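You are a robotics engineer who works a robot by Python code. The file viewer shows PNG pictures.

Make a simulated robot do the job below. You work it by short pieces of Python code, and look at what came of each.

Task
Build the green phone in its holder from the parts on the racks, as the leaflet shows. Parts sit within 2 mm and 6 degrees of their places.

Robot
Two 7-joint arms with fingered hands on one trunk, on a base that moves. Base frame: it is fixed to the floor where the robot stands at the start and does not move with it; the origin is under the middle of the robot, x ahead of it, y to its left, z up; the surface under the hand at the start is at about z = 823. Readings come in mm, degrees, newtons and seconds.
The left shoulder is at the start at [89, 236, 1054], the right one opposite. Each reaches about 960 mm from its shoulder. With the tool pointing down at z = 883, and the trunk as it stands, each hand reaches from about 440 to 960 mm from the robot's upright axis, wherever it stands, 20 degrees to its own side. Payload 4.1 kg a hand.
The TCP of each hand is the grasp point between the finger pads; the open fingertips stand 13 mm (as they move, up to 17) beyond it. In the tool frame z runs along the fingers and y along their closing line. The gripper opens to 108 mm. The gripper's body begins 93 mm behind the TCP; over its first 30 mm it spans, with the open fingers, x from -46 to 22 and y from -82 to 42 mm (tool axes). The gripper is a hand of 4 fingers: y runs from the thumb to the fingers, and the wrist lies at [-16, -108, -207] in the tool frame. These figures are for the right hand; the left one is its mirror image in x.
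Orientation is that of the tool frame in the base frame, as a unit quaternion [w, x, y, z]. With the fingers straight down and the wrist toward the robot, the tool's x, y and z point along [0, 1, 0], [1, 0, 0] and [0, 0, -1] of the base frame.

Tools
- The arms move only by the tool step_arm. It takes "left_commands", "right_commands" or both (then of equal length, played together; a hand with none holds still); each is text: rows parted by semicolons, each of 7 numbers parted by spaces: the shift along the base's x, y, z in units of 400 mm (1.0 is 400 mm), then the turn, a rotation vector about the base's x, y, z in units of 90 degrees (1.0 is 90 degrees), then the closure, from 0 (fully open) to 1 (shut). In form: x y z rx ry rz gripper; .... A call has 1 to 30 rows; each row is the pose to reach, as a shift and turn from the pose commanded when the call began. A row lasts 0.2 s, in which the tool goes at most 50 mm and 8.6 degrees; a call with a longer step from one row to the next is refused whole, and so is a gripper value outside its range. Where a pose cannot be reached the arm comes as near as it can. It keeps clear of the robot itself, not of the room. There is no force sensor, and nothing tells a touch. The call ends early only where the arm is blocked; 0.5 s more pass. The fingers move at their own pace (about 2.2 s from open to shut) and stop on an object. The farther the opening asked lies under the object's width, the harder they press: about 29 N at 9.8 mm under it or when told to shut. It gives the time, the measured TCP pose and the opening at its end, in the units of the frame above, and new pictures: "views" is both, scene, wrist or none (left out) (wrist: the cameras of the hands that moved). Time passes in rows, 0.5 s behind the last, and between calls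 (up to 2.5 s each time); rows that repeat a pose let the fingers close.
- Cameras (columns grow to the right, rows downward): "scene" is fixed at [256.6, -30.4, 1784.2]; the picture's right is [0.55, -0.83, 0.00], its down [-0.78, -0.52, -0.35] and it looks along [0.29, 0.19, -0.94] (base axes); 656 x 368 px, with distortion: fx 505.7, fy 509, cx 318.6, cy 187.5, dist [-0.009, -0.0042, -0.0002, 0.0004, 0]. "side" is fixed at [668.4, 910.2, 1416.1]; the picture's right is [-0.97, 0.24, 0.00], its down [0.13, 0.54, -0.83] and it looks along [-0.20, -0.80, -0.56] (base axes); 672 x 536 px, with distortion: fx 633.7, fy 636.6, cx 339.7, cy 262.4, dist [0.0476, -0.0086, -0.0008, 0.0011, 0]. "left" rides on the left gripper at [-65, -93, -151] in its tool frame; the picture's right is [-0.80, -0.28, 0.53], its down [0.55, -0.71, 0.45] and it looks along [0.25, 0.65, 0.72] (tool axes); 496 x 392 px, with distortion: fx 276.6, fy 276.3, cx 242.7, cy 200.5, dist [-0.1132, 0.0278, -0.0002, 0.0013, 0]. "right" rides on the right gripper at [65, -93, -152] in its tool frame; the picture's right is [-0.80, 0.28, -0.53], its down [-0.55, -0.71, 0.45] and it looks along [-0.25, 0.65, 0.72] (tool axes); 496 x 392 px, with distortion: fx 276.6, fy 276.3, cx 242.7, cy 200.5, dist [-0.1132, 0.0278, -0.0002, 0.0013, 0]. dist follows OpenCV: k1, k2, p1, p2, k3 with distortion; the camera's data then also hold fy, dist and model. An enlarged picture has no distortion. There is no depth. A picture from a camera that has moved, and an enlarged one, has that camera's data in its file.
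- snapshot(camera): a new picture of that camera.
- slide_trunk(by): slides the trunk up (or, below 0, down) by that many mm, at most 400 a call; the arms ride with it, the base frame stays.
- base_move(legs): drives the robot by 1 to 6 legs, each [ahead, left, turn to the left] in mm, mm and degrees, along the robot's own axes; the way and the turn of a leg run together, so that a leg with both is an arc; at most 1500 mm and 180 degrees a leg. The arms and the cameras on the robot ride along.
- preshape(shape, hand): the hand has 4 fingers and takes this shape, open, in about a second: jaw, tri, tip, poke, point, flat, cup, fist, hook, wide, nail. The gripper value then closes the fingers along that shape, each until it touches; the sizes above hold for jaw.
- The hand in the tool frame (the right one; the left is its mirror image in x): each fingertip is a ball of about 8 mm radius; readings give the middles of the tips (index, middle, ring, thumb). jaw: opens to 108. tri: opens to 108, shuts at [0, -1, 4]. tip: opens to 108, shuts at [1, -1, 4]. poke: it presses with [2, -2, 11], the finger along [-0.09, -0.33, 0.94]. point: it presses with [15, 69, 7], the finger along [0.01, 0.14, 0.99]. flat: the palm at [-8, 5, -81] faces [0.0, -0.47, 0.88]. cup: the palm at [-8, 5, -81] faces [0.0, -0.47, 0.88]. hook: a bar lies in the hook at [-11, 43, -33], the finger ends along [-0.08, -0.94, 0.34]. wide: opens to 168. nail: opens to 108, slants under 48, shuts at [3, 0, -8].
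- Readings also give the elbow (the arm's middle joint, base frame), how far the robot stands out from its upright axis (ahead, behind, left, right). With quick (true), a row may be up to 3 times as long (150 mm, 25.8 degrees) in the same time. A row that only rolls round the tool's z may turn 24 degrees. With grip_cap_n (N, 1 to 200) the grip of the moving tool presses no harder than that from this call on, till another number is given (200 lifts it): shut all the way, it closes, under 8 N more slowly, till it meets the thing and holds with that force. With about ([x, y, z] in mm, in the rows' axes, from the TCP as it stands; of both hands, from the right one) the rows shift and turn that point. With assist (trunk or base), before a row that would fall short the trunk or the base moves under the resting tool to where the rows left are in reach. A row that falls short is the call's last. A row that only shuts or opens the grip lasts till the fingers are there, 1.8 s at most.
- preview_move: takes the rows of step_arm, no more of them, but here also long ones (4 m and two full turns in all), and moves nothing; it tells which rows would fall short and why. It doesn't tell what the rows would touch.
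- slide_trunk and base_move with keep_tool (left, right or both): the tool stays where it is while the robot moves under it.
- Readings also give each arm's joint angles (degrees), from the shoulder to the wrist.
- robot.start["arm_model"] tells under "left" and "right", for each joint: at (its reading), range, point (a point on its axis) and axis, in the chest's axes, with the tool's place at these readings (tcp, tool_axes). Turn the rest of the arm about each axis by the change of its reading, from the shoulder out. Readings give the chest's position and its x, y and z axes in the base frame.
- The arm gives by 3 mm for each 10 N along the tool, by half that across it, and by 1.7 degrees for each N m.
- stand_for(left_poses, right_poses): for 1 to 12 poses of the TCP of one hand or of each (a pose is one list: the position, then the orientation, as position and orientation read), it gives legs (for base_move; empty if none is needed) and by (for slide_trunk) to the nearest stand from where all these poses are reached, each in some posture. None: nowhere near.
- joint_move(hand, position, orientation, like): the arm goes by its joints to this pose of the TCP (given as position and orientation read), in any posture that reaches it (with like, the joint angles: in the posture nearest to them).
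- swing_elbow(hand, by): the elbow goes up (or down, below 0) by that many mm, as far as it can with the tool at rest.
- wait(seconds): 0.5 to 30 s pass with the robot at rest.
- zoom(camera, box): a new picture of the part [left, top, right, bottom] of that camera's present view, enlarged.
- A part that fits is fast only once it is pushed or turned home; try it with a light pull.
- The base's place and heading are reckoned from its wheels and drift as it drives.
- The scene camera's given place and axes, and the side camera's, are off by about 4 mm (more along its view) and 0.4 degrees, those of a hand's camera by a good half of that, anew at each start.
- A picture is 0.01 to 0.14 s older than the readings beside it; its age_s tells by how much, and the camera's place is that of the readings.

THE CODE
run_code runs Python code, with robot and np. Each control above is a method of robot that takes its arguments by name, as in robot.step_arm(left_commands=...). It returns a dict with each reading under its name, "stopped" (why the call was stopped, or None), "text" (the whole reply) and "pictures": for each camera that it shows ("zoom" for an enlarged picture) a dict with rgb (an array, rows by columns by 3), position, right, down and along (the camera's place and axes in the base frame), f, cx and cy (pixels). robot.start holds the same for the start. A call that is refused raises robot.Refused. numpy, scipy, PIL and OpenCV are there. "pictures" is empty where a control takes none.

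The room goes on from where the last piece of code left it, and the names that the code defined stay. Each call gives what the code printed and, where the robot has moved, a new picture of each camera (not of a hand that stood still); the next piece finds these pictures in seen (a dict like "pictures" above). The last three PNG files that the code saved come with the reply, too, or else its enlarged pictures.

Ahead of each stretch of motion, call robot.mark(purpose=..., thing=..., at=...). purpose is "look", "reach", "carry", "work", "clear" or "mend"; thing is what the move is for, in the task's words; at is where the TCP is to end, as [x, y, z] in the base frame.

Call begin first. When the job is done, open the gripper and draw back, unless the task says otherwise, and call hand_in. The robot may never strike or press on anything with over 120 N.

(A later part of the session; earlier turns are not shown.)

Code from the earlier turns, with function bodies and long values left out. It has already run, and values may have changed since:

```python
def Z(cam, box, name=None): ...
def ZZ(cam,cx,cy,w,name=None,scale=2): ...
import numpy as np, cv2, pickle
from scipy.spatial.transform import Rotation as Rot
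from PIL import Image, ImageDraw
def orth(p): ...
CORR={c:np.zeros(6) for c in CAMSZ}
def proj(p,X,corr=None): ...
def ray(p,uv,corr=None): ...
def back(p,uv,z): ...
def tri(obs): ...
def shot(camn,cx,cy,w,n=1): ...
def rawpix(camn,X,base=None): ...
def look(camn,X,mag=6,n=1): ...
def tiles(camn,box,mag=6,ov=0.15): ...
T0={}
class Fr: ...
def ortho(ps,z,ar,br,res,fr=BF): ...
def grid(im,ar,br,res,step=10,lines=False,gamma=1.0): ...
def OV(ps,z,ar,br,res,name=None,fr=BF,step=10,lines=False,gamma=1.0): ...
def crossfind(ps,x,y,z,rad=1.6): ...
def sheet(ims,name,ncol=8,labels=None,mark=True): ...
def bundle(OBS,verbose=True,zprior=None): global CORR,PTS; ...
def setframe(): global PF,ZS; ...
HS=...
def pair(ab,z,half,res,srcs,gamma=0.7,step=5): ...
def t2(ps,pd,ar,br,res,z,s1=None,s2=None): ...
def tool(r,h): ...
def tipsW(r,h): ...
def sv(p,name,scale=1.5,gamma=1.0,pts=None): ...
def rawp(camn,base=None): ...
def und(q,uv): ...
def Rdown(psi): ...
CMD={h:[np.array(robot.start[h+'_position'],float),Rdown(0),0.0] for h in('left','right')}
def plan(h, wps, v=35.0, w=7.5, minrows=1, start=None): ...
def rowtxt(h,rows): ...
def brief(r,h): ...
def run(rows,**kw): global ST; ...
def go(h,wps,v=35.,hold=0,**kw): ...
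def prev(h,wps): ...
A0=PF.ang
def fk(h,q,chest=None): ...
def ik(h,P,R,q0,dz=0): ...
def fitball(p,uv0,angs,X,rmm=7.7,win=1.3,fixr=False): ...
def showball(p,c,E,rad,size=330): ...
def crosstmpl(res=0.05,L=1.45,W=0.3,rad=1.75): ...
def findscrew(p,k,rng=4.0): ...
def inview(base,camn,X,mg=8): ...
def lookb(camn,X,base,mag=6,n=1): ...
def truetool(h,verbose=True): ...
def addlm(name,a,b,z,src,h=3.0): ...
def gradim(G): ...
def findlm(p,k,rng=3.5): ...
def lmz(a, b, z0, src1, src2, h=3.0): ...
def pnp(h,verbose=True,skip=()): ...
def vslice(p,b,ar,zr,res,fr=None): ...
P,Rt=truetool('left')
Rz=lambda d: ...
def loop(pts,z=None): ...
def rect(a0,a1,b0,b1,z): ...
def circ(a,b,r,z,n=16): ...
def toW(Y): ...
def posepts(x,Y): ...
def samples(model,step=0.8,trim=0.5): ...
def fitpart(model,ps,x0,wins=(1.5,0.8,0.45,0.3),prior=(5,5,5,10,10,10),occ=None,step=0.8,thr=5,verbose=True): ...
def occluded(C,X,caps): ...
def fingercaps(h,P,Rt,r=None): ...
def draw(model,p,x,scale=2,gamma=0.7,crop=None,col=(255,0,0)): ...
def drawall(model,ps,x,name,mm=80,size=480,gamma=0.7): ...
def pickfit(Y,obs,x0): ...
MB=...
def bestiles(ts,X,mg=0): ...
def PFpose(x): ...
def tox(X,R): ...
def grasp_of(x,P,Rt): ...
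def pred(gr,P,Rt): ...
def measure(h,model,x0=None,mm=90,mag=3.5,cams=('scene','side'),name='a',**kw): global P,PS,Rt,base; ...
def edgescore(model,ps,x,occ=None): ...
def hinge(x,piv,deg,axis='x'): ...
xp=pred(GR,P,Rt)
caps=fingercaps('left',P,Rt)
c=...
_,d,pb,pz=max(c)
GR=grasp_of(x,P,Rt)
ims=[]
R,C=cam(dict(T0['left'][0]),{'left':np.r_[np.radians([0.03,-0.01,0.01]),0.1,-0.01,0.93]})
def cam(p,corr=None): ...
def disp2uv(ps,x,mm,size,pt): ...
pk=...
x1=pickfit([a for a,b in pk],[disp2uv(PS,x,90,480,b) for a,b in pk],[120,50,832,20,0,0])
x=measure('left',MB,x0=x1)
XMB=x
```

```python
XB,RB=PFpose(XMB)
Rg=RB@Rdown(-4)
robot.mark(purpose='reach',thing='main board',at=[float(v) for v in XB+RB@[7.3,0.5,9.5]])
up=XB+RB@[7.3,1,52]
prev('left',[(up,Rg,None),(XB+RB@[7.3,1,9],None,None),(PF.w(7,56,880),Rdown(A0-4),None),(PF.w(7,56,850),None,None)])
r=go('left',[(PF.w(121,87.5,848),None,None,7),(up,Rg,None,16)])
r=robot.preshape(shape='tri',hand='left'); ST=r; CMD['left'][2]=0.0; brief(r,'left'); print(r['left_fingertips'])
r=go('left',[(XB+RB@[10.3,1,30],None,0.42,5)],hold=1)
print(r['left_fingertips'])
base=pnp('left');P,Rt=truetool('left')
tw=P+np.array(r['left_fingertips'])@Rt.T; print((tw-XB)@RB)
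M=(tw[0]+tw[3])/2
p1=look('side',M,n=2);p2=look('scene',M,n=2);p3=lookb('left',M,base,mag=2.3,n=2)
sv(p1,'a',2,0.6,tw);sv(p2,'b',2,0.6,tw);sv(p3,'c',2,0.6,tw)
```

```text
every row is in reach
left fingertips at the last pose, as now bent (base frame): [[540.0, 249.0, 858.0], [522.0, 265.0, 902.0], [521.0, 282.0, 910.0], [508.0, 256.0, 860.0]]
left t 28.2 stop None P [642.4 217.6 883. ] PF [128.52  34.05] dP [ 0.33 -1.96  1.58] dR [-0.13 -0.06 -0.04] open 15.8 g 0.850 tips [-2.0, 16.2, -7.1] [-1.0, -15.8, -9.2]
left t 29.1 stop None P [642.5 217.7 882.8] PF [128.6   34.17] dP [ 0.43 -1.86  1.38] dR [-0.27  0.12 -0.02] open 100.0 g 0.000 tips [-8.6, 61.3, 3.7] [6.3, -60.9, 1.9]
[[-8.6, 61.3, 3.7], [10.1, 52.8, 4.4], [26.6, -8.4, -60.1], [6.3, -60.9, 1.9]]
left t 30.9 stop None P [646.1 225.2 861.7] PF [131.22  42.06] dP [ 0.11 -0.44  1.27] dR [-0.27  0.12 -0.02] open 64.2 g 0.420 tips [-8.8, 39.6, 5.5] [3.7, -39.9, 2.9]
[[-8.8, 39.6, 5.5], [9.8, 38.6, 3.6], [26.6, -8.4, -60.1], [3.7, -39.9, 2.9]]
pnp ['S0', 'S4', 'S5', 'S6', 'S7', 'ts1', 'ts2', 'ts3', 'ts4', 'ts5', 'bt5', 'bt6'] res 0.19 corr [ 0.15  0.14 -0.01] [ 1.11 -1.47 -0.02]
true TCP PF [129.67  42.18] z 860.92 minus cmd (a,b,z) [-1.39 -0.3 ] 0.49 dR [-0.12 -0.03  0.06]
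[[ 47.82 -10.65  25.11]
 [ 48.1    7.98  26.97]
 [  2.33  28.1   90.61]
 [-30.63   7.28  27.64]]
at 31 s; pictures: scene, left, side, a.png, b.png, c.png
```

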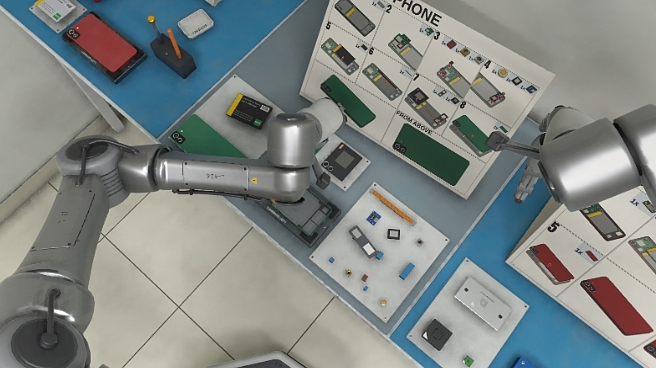

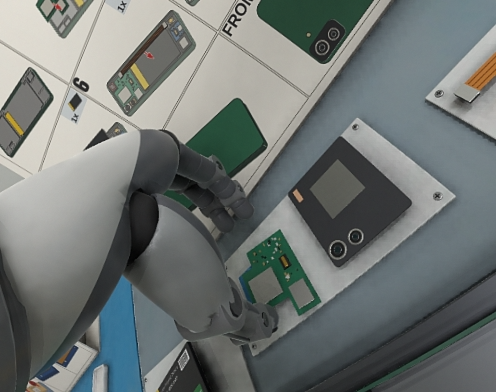

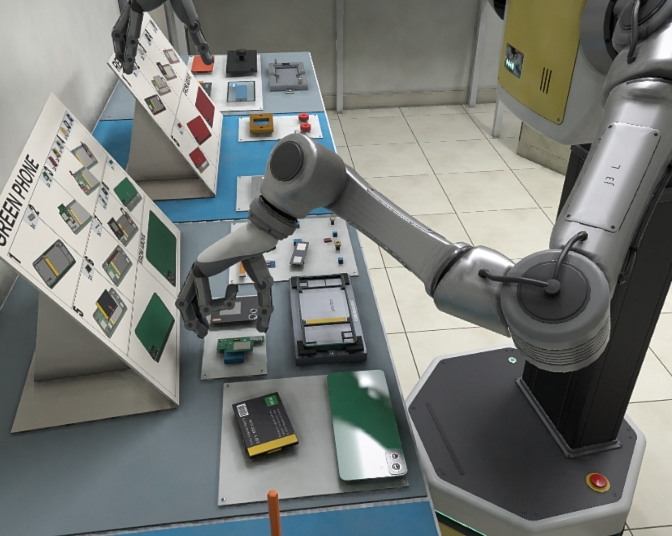

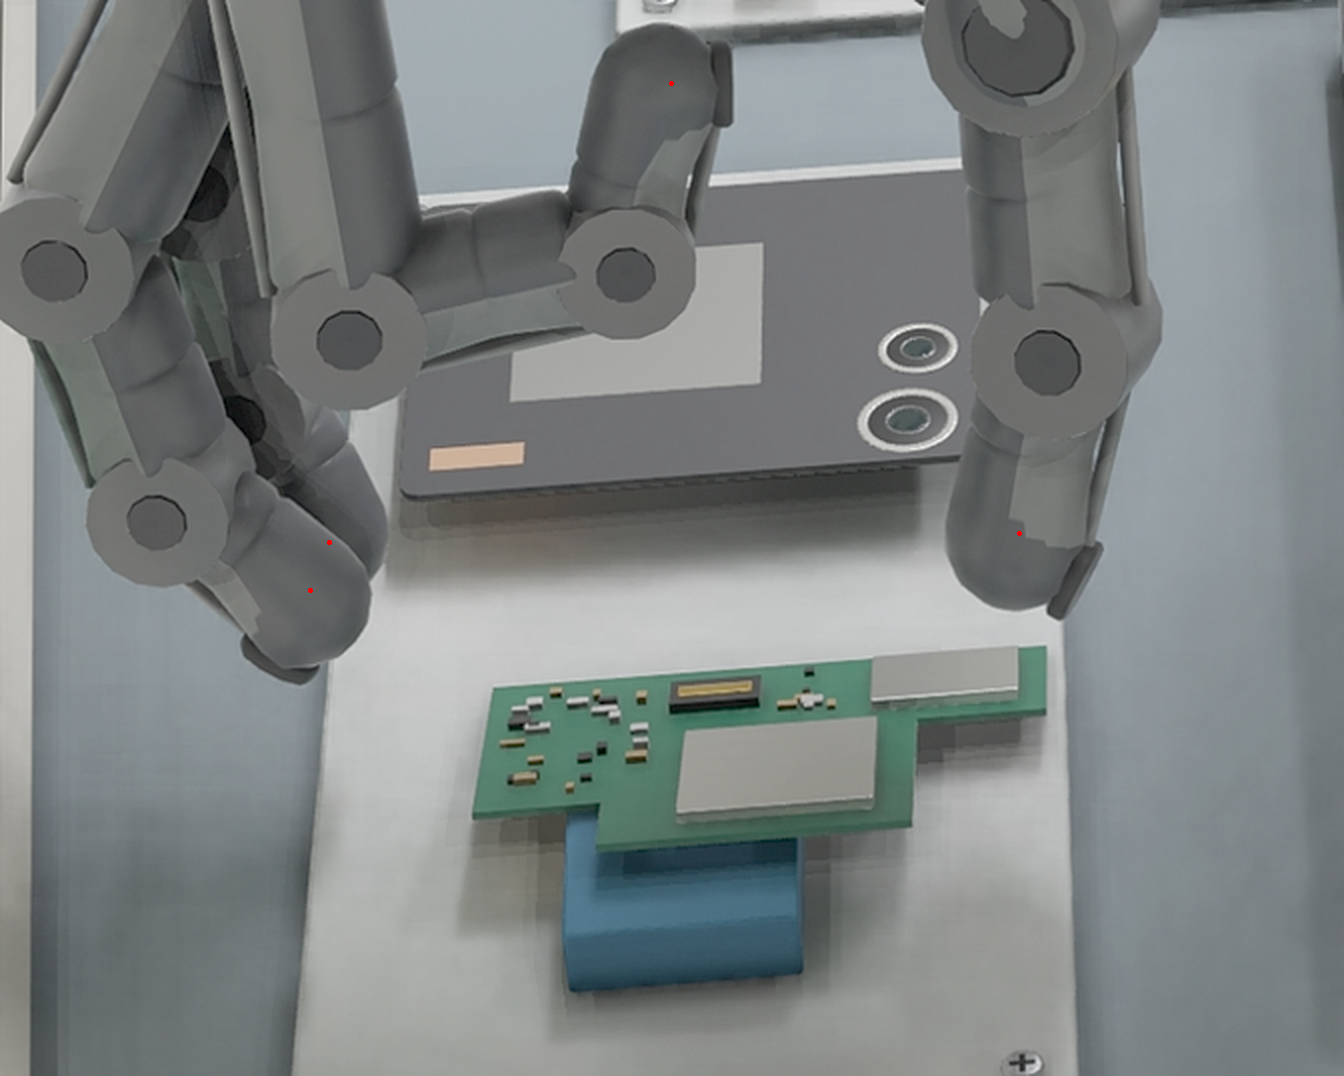

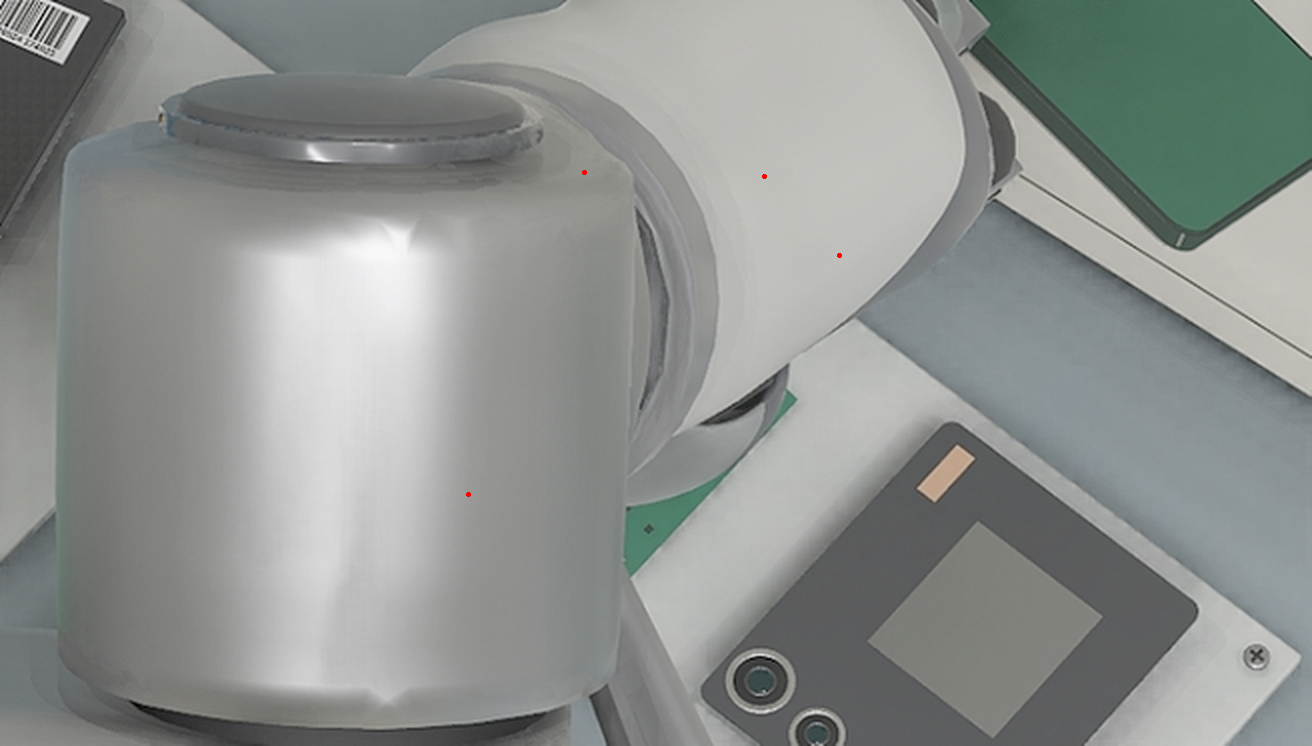

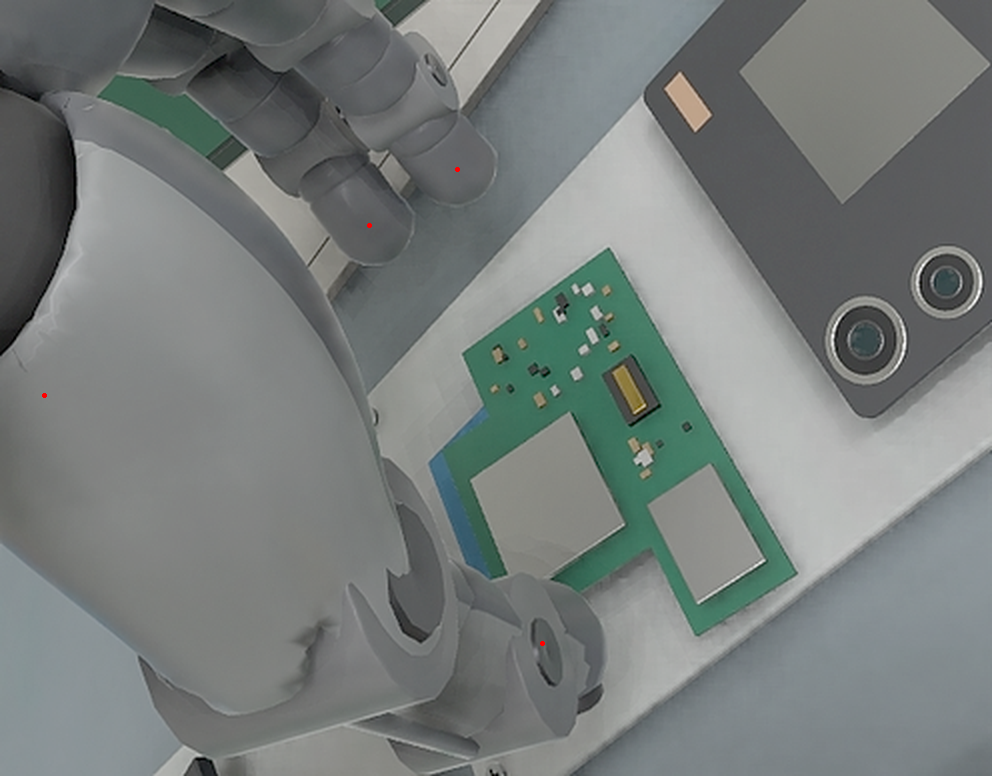

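```python
Rg=RB@Rot.from_euler('y',-1.3,degrees=True).as_matrix()@Rdown(-2)
def off(h): return P-CMD[h][0]
o=off('left'); Tg=XB+RB@[7.0,0.8,10.0]
r=go('left',[(XB+RB@[7.0,0.8,16]-o,Rg,0.46,5),(Tg-o-[0,0,0.3],None,None,2.2)],hold=1)
base=pnp('left');P,Rt=truetool('left'); print('TCP in board',(P-XB)@RB)
tw=P+np.array(r['left_fingertips'])@Rt.T; print((tw-XB)@RB)
M=(tw[0]+tw[3])/2
p1=look('side',M,n=2);p3=lookb('left',M,base,mag=2.6,n=2)
sv(p1,'a',2,0.6,tw);sv(p3,'c',2,0.6,tw)
```

```text
left t 32.4 stop None P [644.1 231.4 841.3] PF [128.45  47.96] dP [-0.87 -0.48  0.84] dR [ 0.22  0.13 -0.09] open 58.9 g 0.460 tips [-8.0, 37.1, 5.4] [3.3, -37.7, 3.1]
pnp ['S0', 'S5', 'S6', 'S7', 'ts1', 'ts2', 'ts3', 'ts4', 'ts5', 'bt3', 'bt5', 'bt6'] res 0.12 corr [-0.03  0.14 -0.01] [ 0.7  -0.99 -1.01]
true TCP PF [126.7  47.9] z 841.97 minus cmd (a,b,z) [-2.56 -0.65] 1.51 dR [ 0.27  0.03 -0.06]
TCP in board [ 5.83  0.68 10.79]
[[ 42.73  -8.64   6.16]
 [ 43.02   9.05   8.15]
 [ -2.92  27.29  70.84]
 [-31.65   5.36   6.89]]
at 32 s; pictures: scene, left, side, a.png, c.png
```

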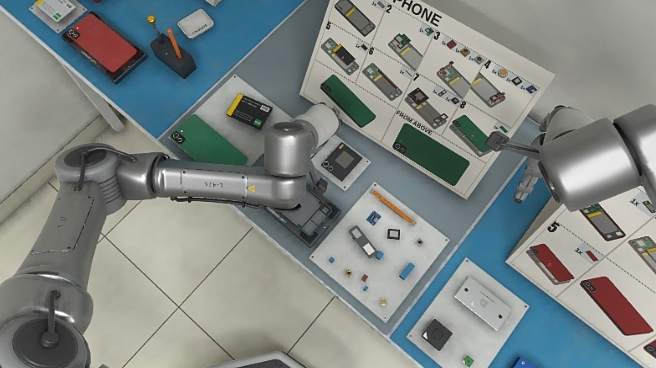

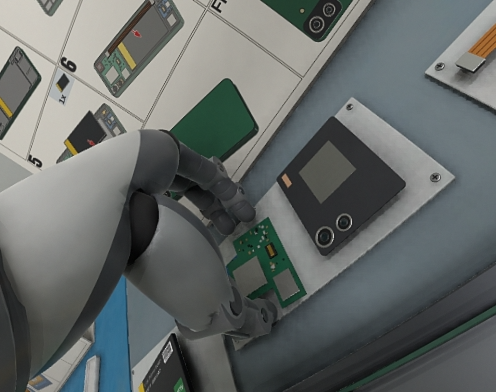

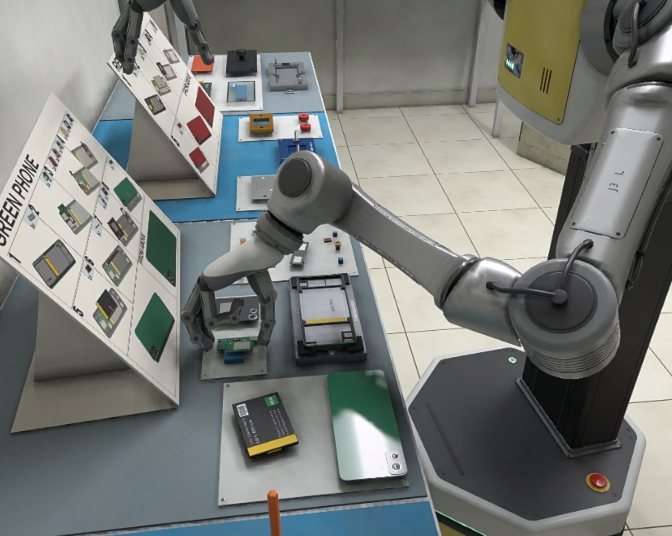

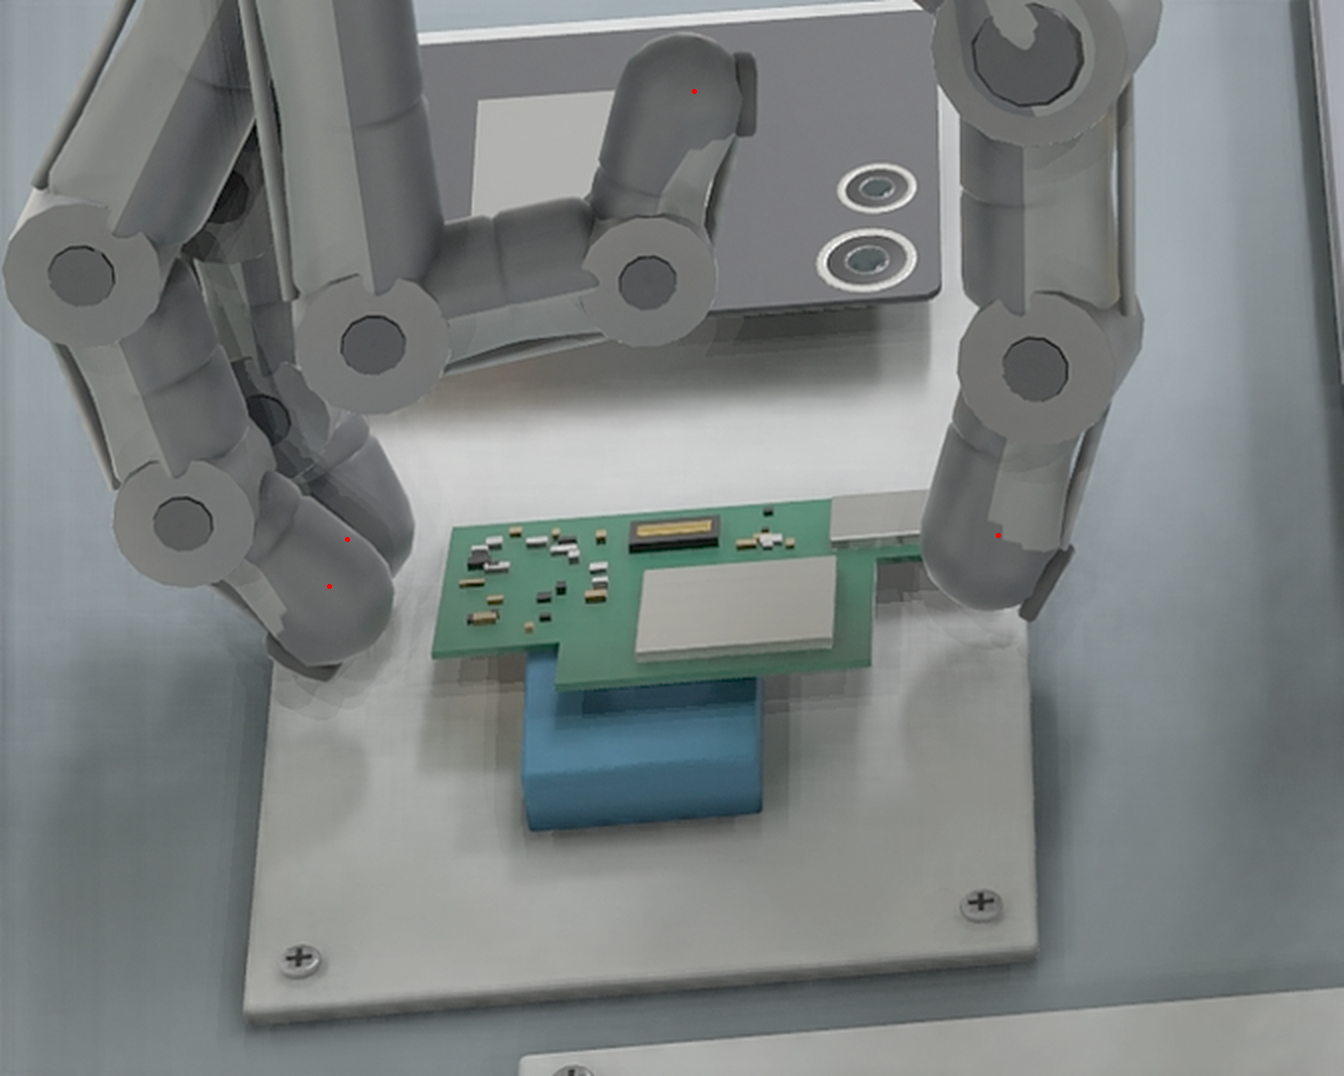

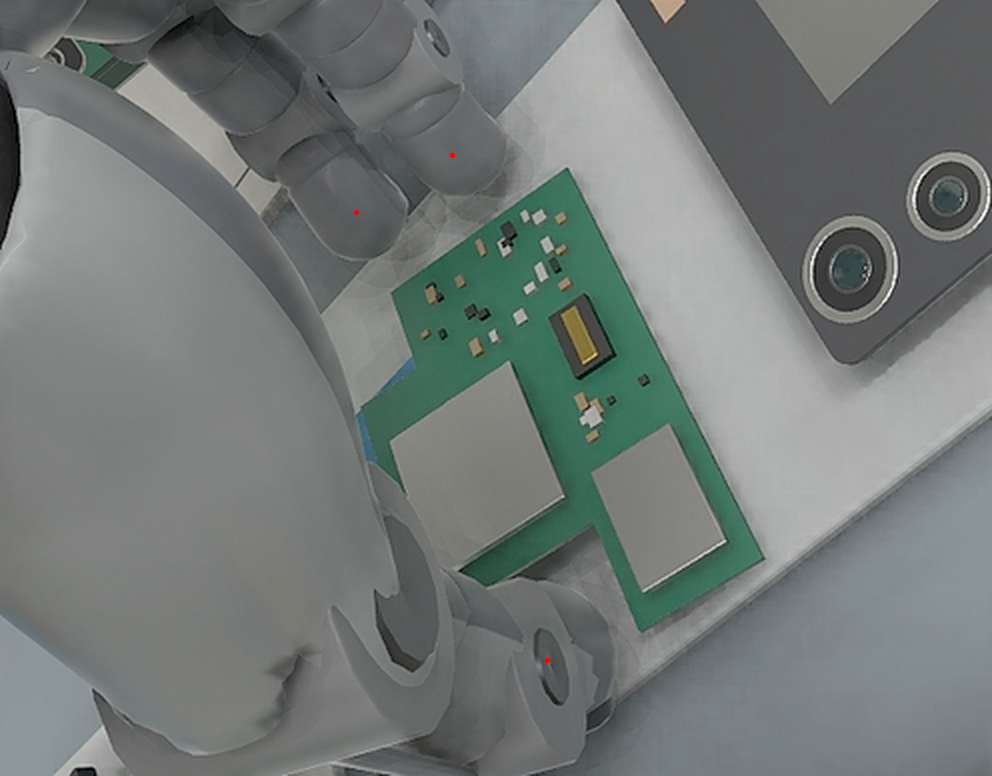

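```python
r=go('left',[(CMD['left'][0]+RB@[1.1,0,-1.3],None,None),(None,None,None),(None,None,0.50),(None,None,0.54),(None,None,0.58),(None,None,0.63),(None,None,0.68)],hold=1,grip_cap_n=6)
print(r['left_fingertips'])
x=measure('left',MB,x0=XMB,cams=('side',),mag=2.8); GR=grasp_of(x,P,Rt)
X_,R_=PFpose(x); tw=P+np.array(r['left_fingertips'])@Rt.T; print((tw-X_)@R_)
sv(PS[1],'b',2,0.6,tw)
```

```text
left t 34.6 stop None P [644.8 231.4 841.6] PF [129.15  48.05] dP [-1.32 -0.72  2.37] dR [ 0.21 -0.03 -0.11] open 44.6 g 0.680 tips [-11.3, 30.7, 4.2] [1.5, -29.1, 3.5]
[[-11.3, 30.7, 4.2], [9.8, 30.8, 4.8], [27.0, -7.2, -67.4], [1.5, -29.1, 3.5]]
pnp ['S0', 'S4', 'S5', 'S6', 'S7', 'ts1', 'ts2', 'ts3', 'ts4', 'ts5', 'bt3', 'bt5', 'bt6'] res 0.22 corr [ 0.01  0.17 -0.09] [ 2.2  -0.2  -0.53]
true TCP PF [128.09  48.42] z 841.02 minus cmd (a,b,z) [-2.27 -0.52] 1.79 dR [ 0.28  0.   -0.03]
pred [120.93  50.46 831.43  17.29  -0.32  -0.07]
pose [122.74  49.99 831.06  16.08   0.17  -1.21] n [303, 261] inl 0.88
[[ 35.99 -10.28   6.22]
 [ 36.4   10.83   6.19]
 [ -3.09  26.66  77.9 ]
 [-23.63   3.37   5.84]]
at 35 s; pictures: scene, left, side, a.png, b.png
```

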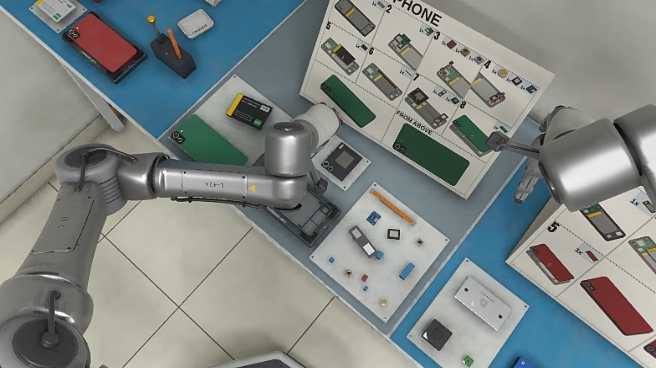

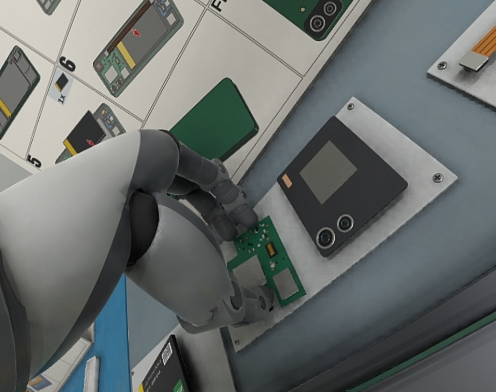

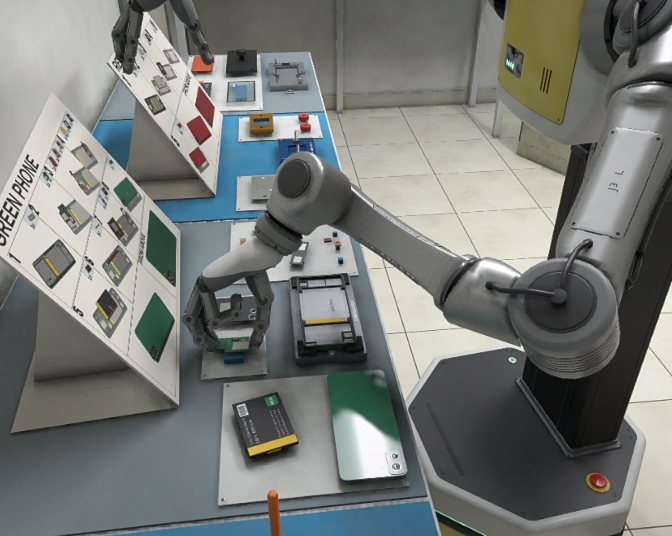

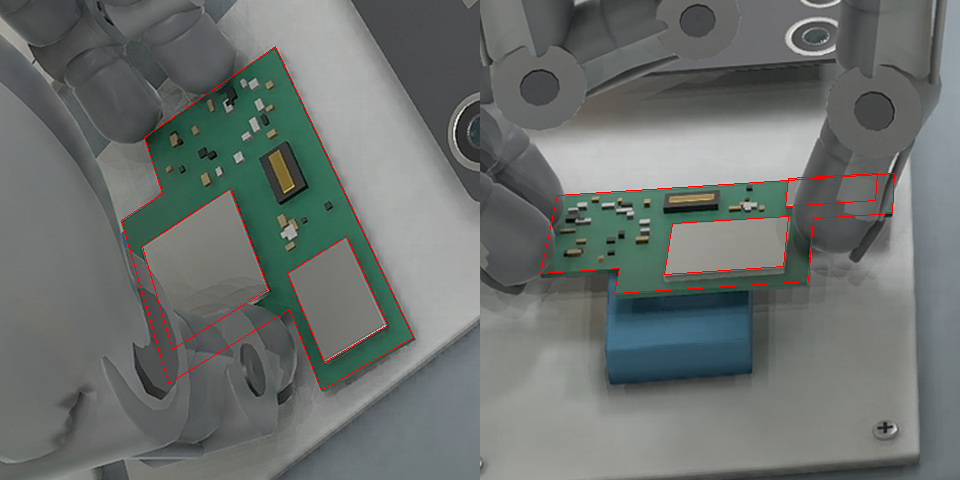

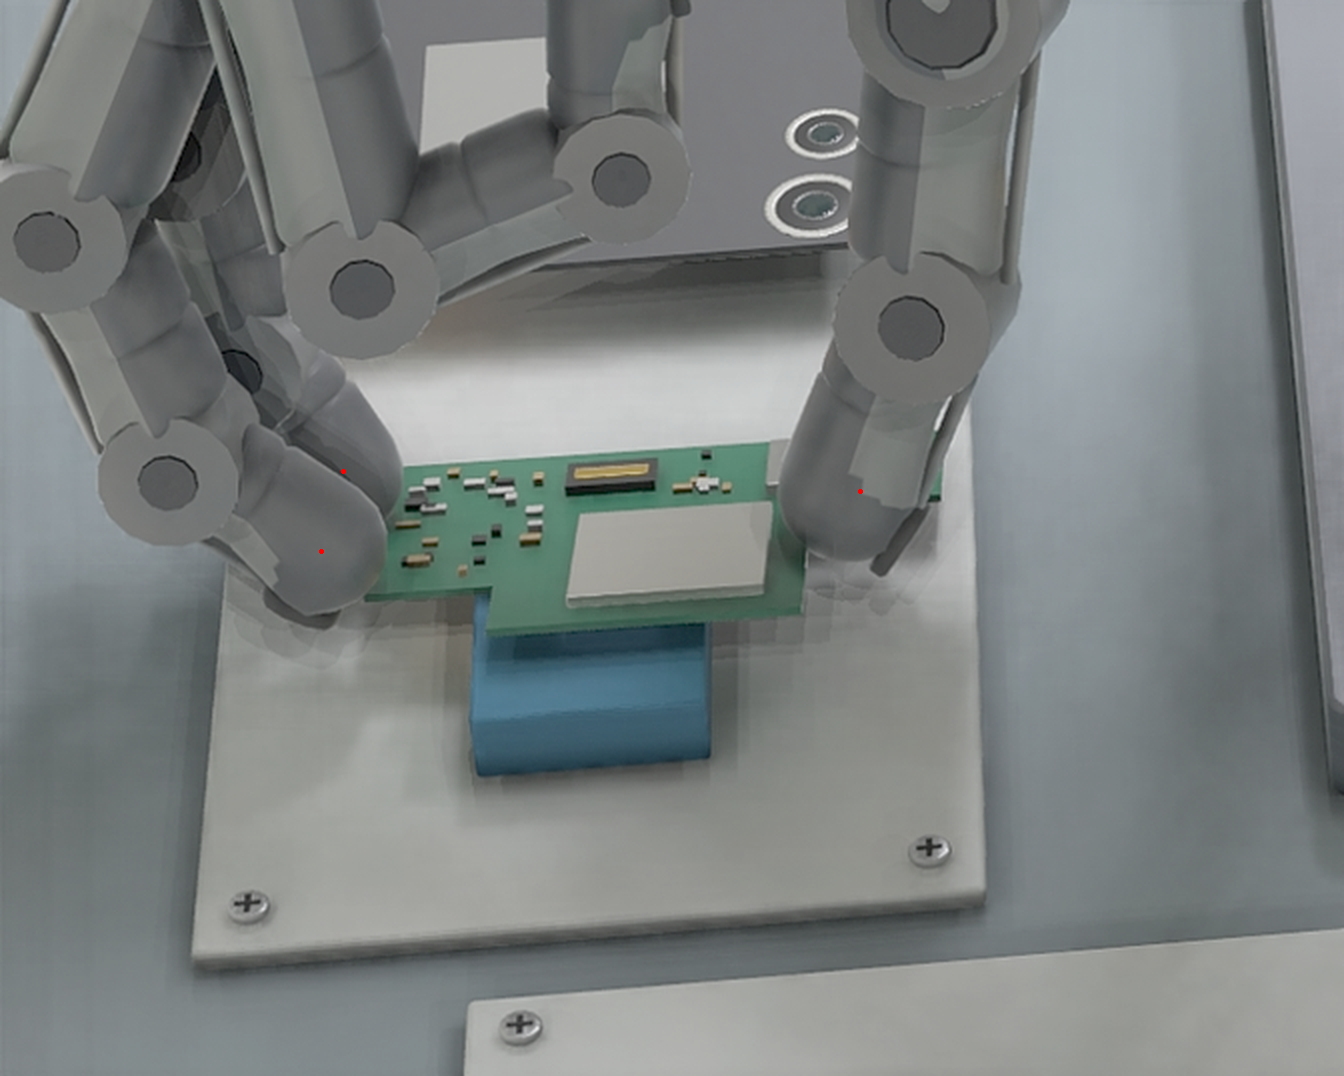

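```python
robot.mark(purpose='carry',thing='main board',at=[float(v) for v in PF.w(7,56,851)])
r=go('left',[(CMD['left'][0]+[0,0,7],None,None,2.5)],hold=1)
print(r['left_fingertips'])
x=measure('left',MB,cams=('side',),mag=2.8)
X_,R_=PFpose(x); tw=P+np.array(r['left_fingertips'])@Rt.T; print((tw-X_)@R_)
sv(PS[1],'b',2,0.6,tw)
```

```text
left t 35.9 stop None P [646.1 231.6 848.1] PF [130.41  48.41] dP [-0.02 -0.52  1.87] dR [ 0.22  0.13 -0.09] open 37.4 g 0.680 tips [-9.9, 26.3, 3.6] [1.1, -23.3, 3.5]
[[-9.9, 26.3, 3.6], [9.6, 27.9, 4.7], [27.0, -6.2, -69.8], [1.1, -23.3, 3.5]]
pnp ['S0', 'S4', 'S5', 'S6', 'S7', 'ts1', 'ts2', 'ts3', 'ts4', 'ts5', 'bt3', 'bt5', 'bt6'] res 0.18 corr [ 0.14  0.13 -0.07] [ 0.79 -0.78 -1.07]
true TCP PF [127.21  49.09] z 846.54 minus cmd (a,b,z) [-3.16  0.16] 0.31 dR [ 0.3   0.03 -0.03]
pred [121.85  50.67 836.58  16.1    0.19  -1.21]
pose [121.98  51.25 836.59  16.49   2.67  -0.03] n [90, 83] inl 0.70
[[ 31.04  -9.58   8.44]
 [ 33.11   9.9    7.87]
 [ -5.87  26.57  80.11]
 [-18.2    2.5    5.25]]
at 36 s; pictures: scene, left, side, a.png, b.png
```

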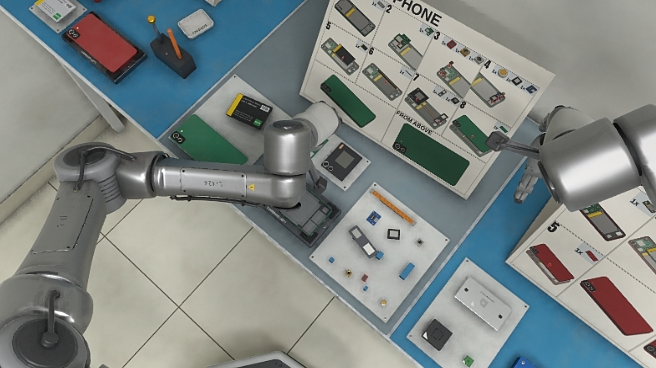

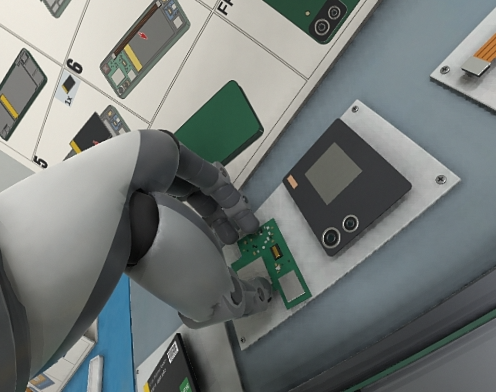

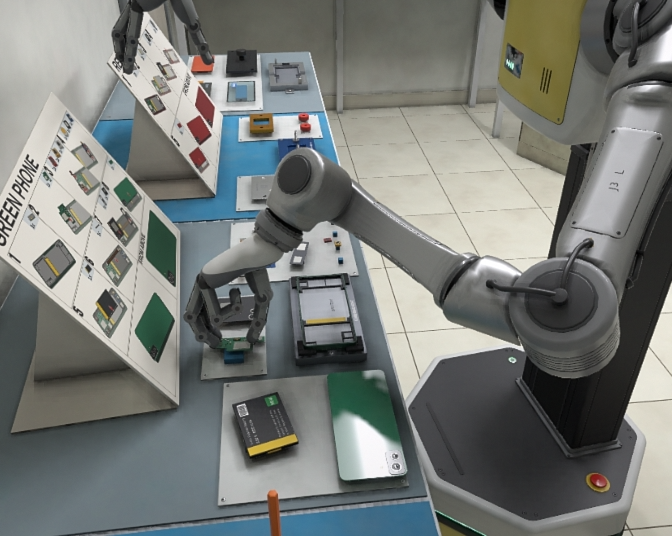

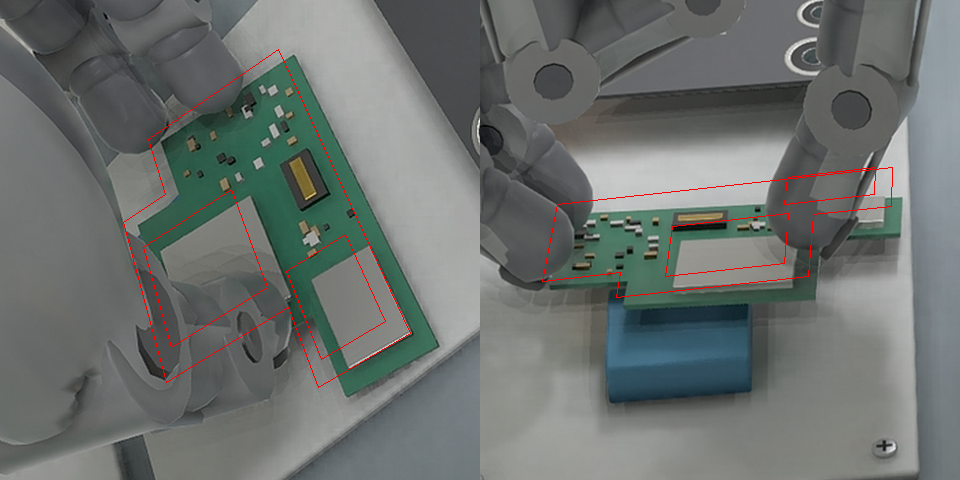

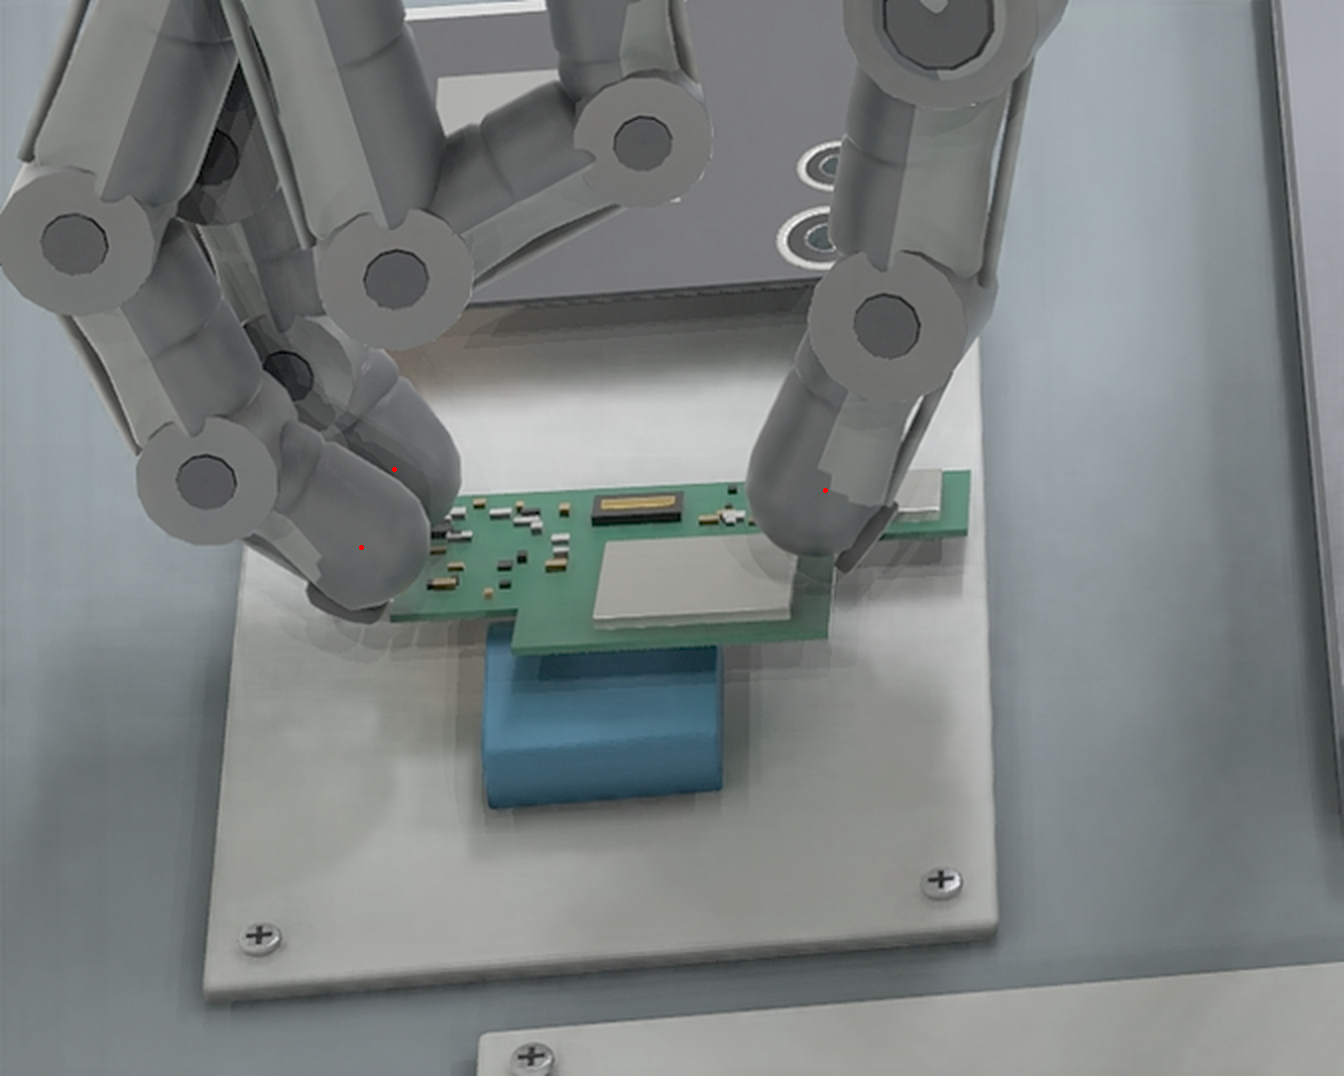

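```python
x=fitpart(MB,PS,[121.5,50.2,831.4,17.3,0,-0.5],occ=fingercaps('left',P,Rt),wins=(2,1.2,0.6,0.3)); drawall(MB,PS,x,'a',90); XMB=x
Ry=lambda d: Rot.from_euler('y',d,degrees=True).as_matrix()
Rx=lambda d: Rot.from_euler('x',d,degrees=True).as_matrix()
def RP(yaw=0,ra=0,rb=0): return Rz(PF.ang)@Rx(ra)@Ry(rb)@Rdown(yaw)
prev('left',[(PF.w(124,50,875),RP(-30,8),None),(PF.w(124,40,870),RP(-90,-12),None),(PF.w(124,40,850),None,None),(PF.w(124,62,840),RP(-90),None),(PF.w(0,55,880),None,None),(PF.w(0,55,850),None,None)])
```

```text
pose [121.03  50.82 832.13  18.2   -0.8   -1.51] n [272, 280] inl 0.89
every row is in reach
left fingertips at the last pose, as now bent (base frame): [[505.0, 229.0, 847.0], [523.0, 226.0, 847.0], [544.0, 257.0, 921.0], [521.0, 277.0, 848.0]]
at 36 s; pictures: scene, side, a.png
```

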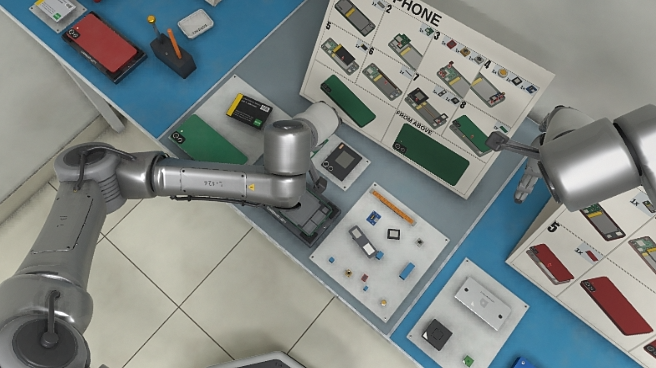

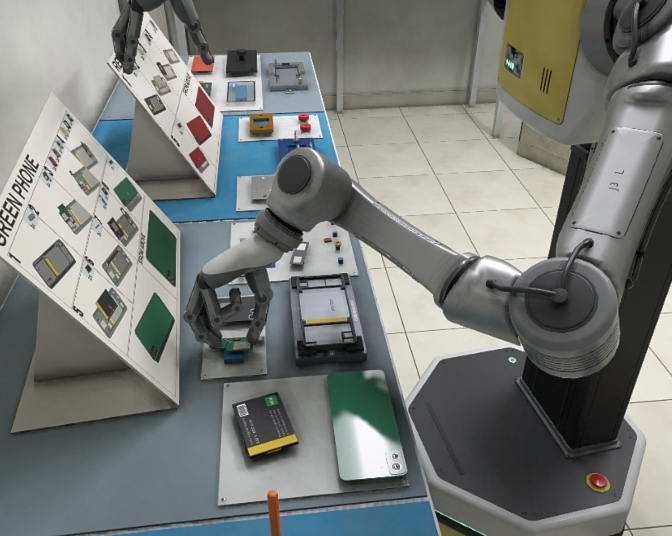

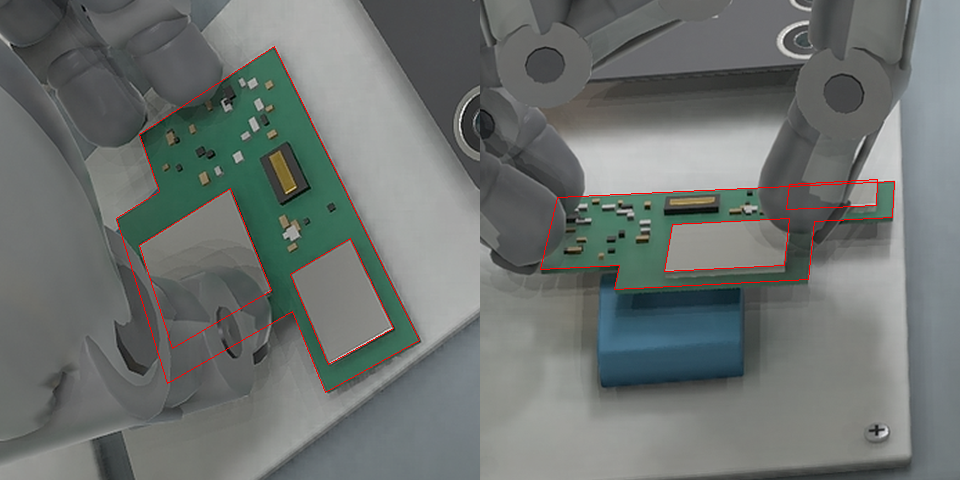

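```python
Rp=RP(-90,-5); th=np.array([6.3,-60.9,1.9])
def atp(X,R,tip): return np.array(X)-R@tip
robot.mark(purpose='mend',thing='main board',at=[float(v) for v in atp(PF.w(128,78,843),Rp,th)])
P0=CMD['left'][0]
r=go('left',[(P0+[0,0,1],None,0.58),(P0+[0,0,20],None,0.56,10),(atp(PF.w(126.5,62.5,880),Rp,th),Rp,0.0,20),(atp(PF.w(126.5,62.5,853),Rp,th),None,None,10)],hold=0)
print(r['left_fingertips'])
x=measure('left',MB,x0=XMB,mag=2.8); XMB=x
tw=P+np.array(r['left_fingertips'])@Rt.T; print(PF.l(tw),tw[:,2])
sv(PS[2],'b',2,0.6,tw);sv(PS[1],'c',2,0.6,tw)
```

```text
left t 39.9 stop None P [629.  185.2 863.2] PF [119.32   0.22] dP [-1.09 -1.65  3.  ] dR [-0.16  0.15 -0.08] open 103.2 g 0.000 tips [-9.3, 61.4, 4.6] [7.2, -61.4, 2.1]
[[-9.3, 61.4, 4.6], [10.0, 62.0, 4.3], [26.6, -8.2, -60.5], [7.2, -61.4, 2.1]]
pnp ['S10', 'S6', 'S7', 'S8', 'S9', 'ts2', 'ts3', 'ts4', 'fl1', 'fl2', 'ls1', 'ls2', 'ls3', 'ls4', 'ls5', 'ls6'] res 0.11 corr [0.15 0.04 0.04] [ 1.13 -2.54  0.15]
true TCP PF [117.85   1.89] z 861.90 minus cmd (a,b,z) [-2.35 -0.1 ] 1.70 dR [-0.21  0.09 -0.17]
pred [121.03  50.82 832.13  18.2   -0.8   -1.51]
pose [120.77  50.92 831.21  16.77  -0.11  -1.34] n [312, 325, 385] inl 0.83
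[[108.37 -59.64]
 [127.67 -60.27]
 [144.55  15.48]
 [125.21  62.83]] [862.91 863.25 921.38 854.22]
at 40 s; pictures: scene, left, side, a.png, b.png, c.png
```

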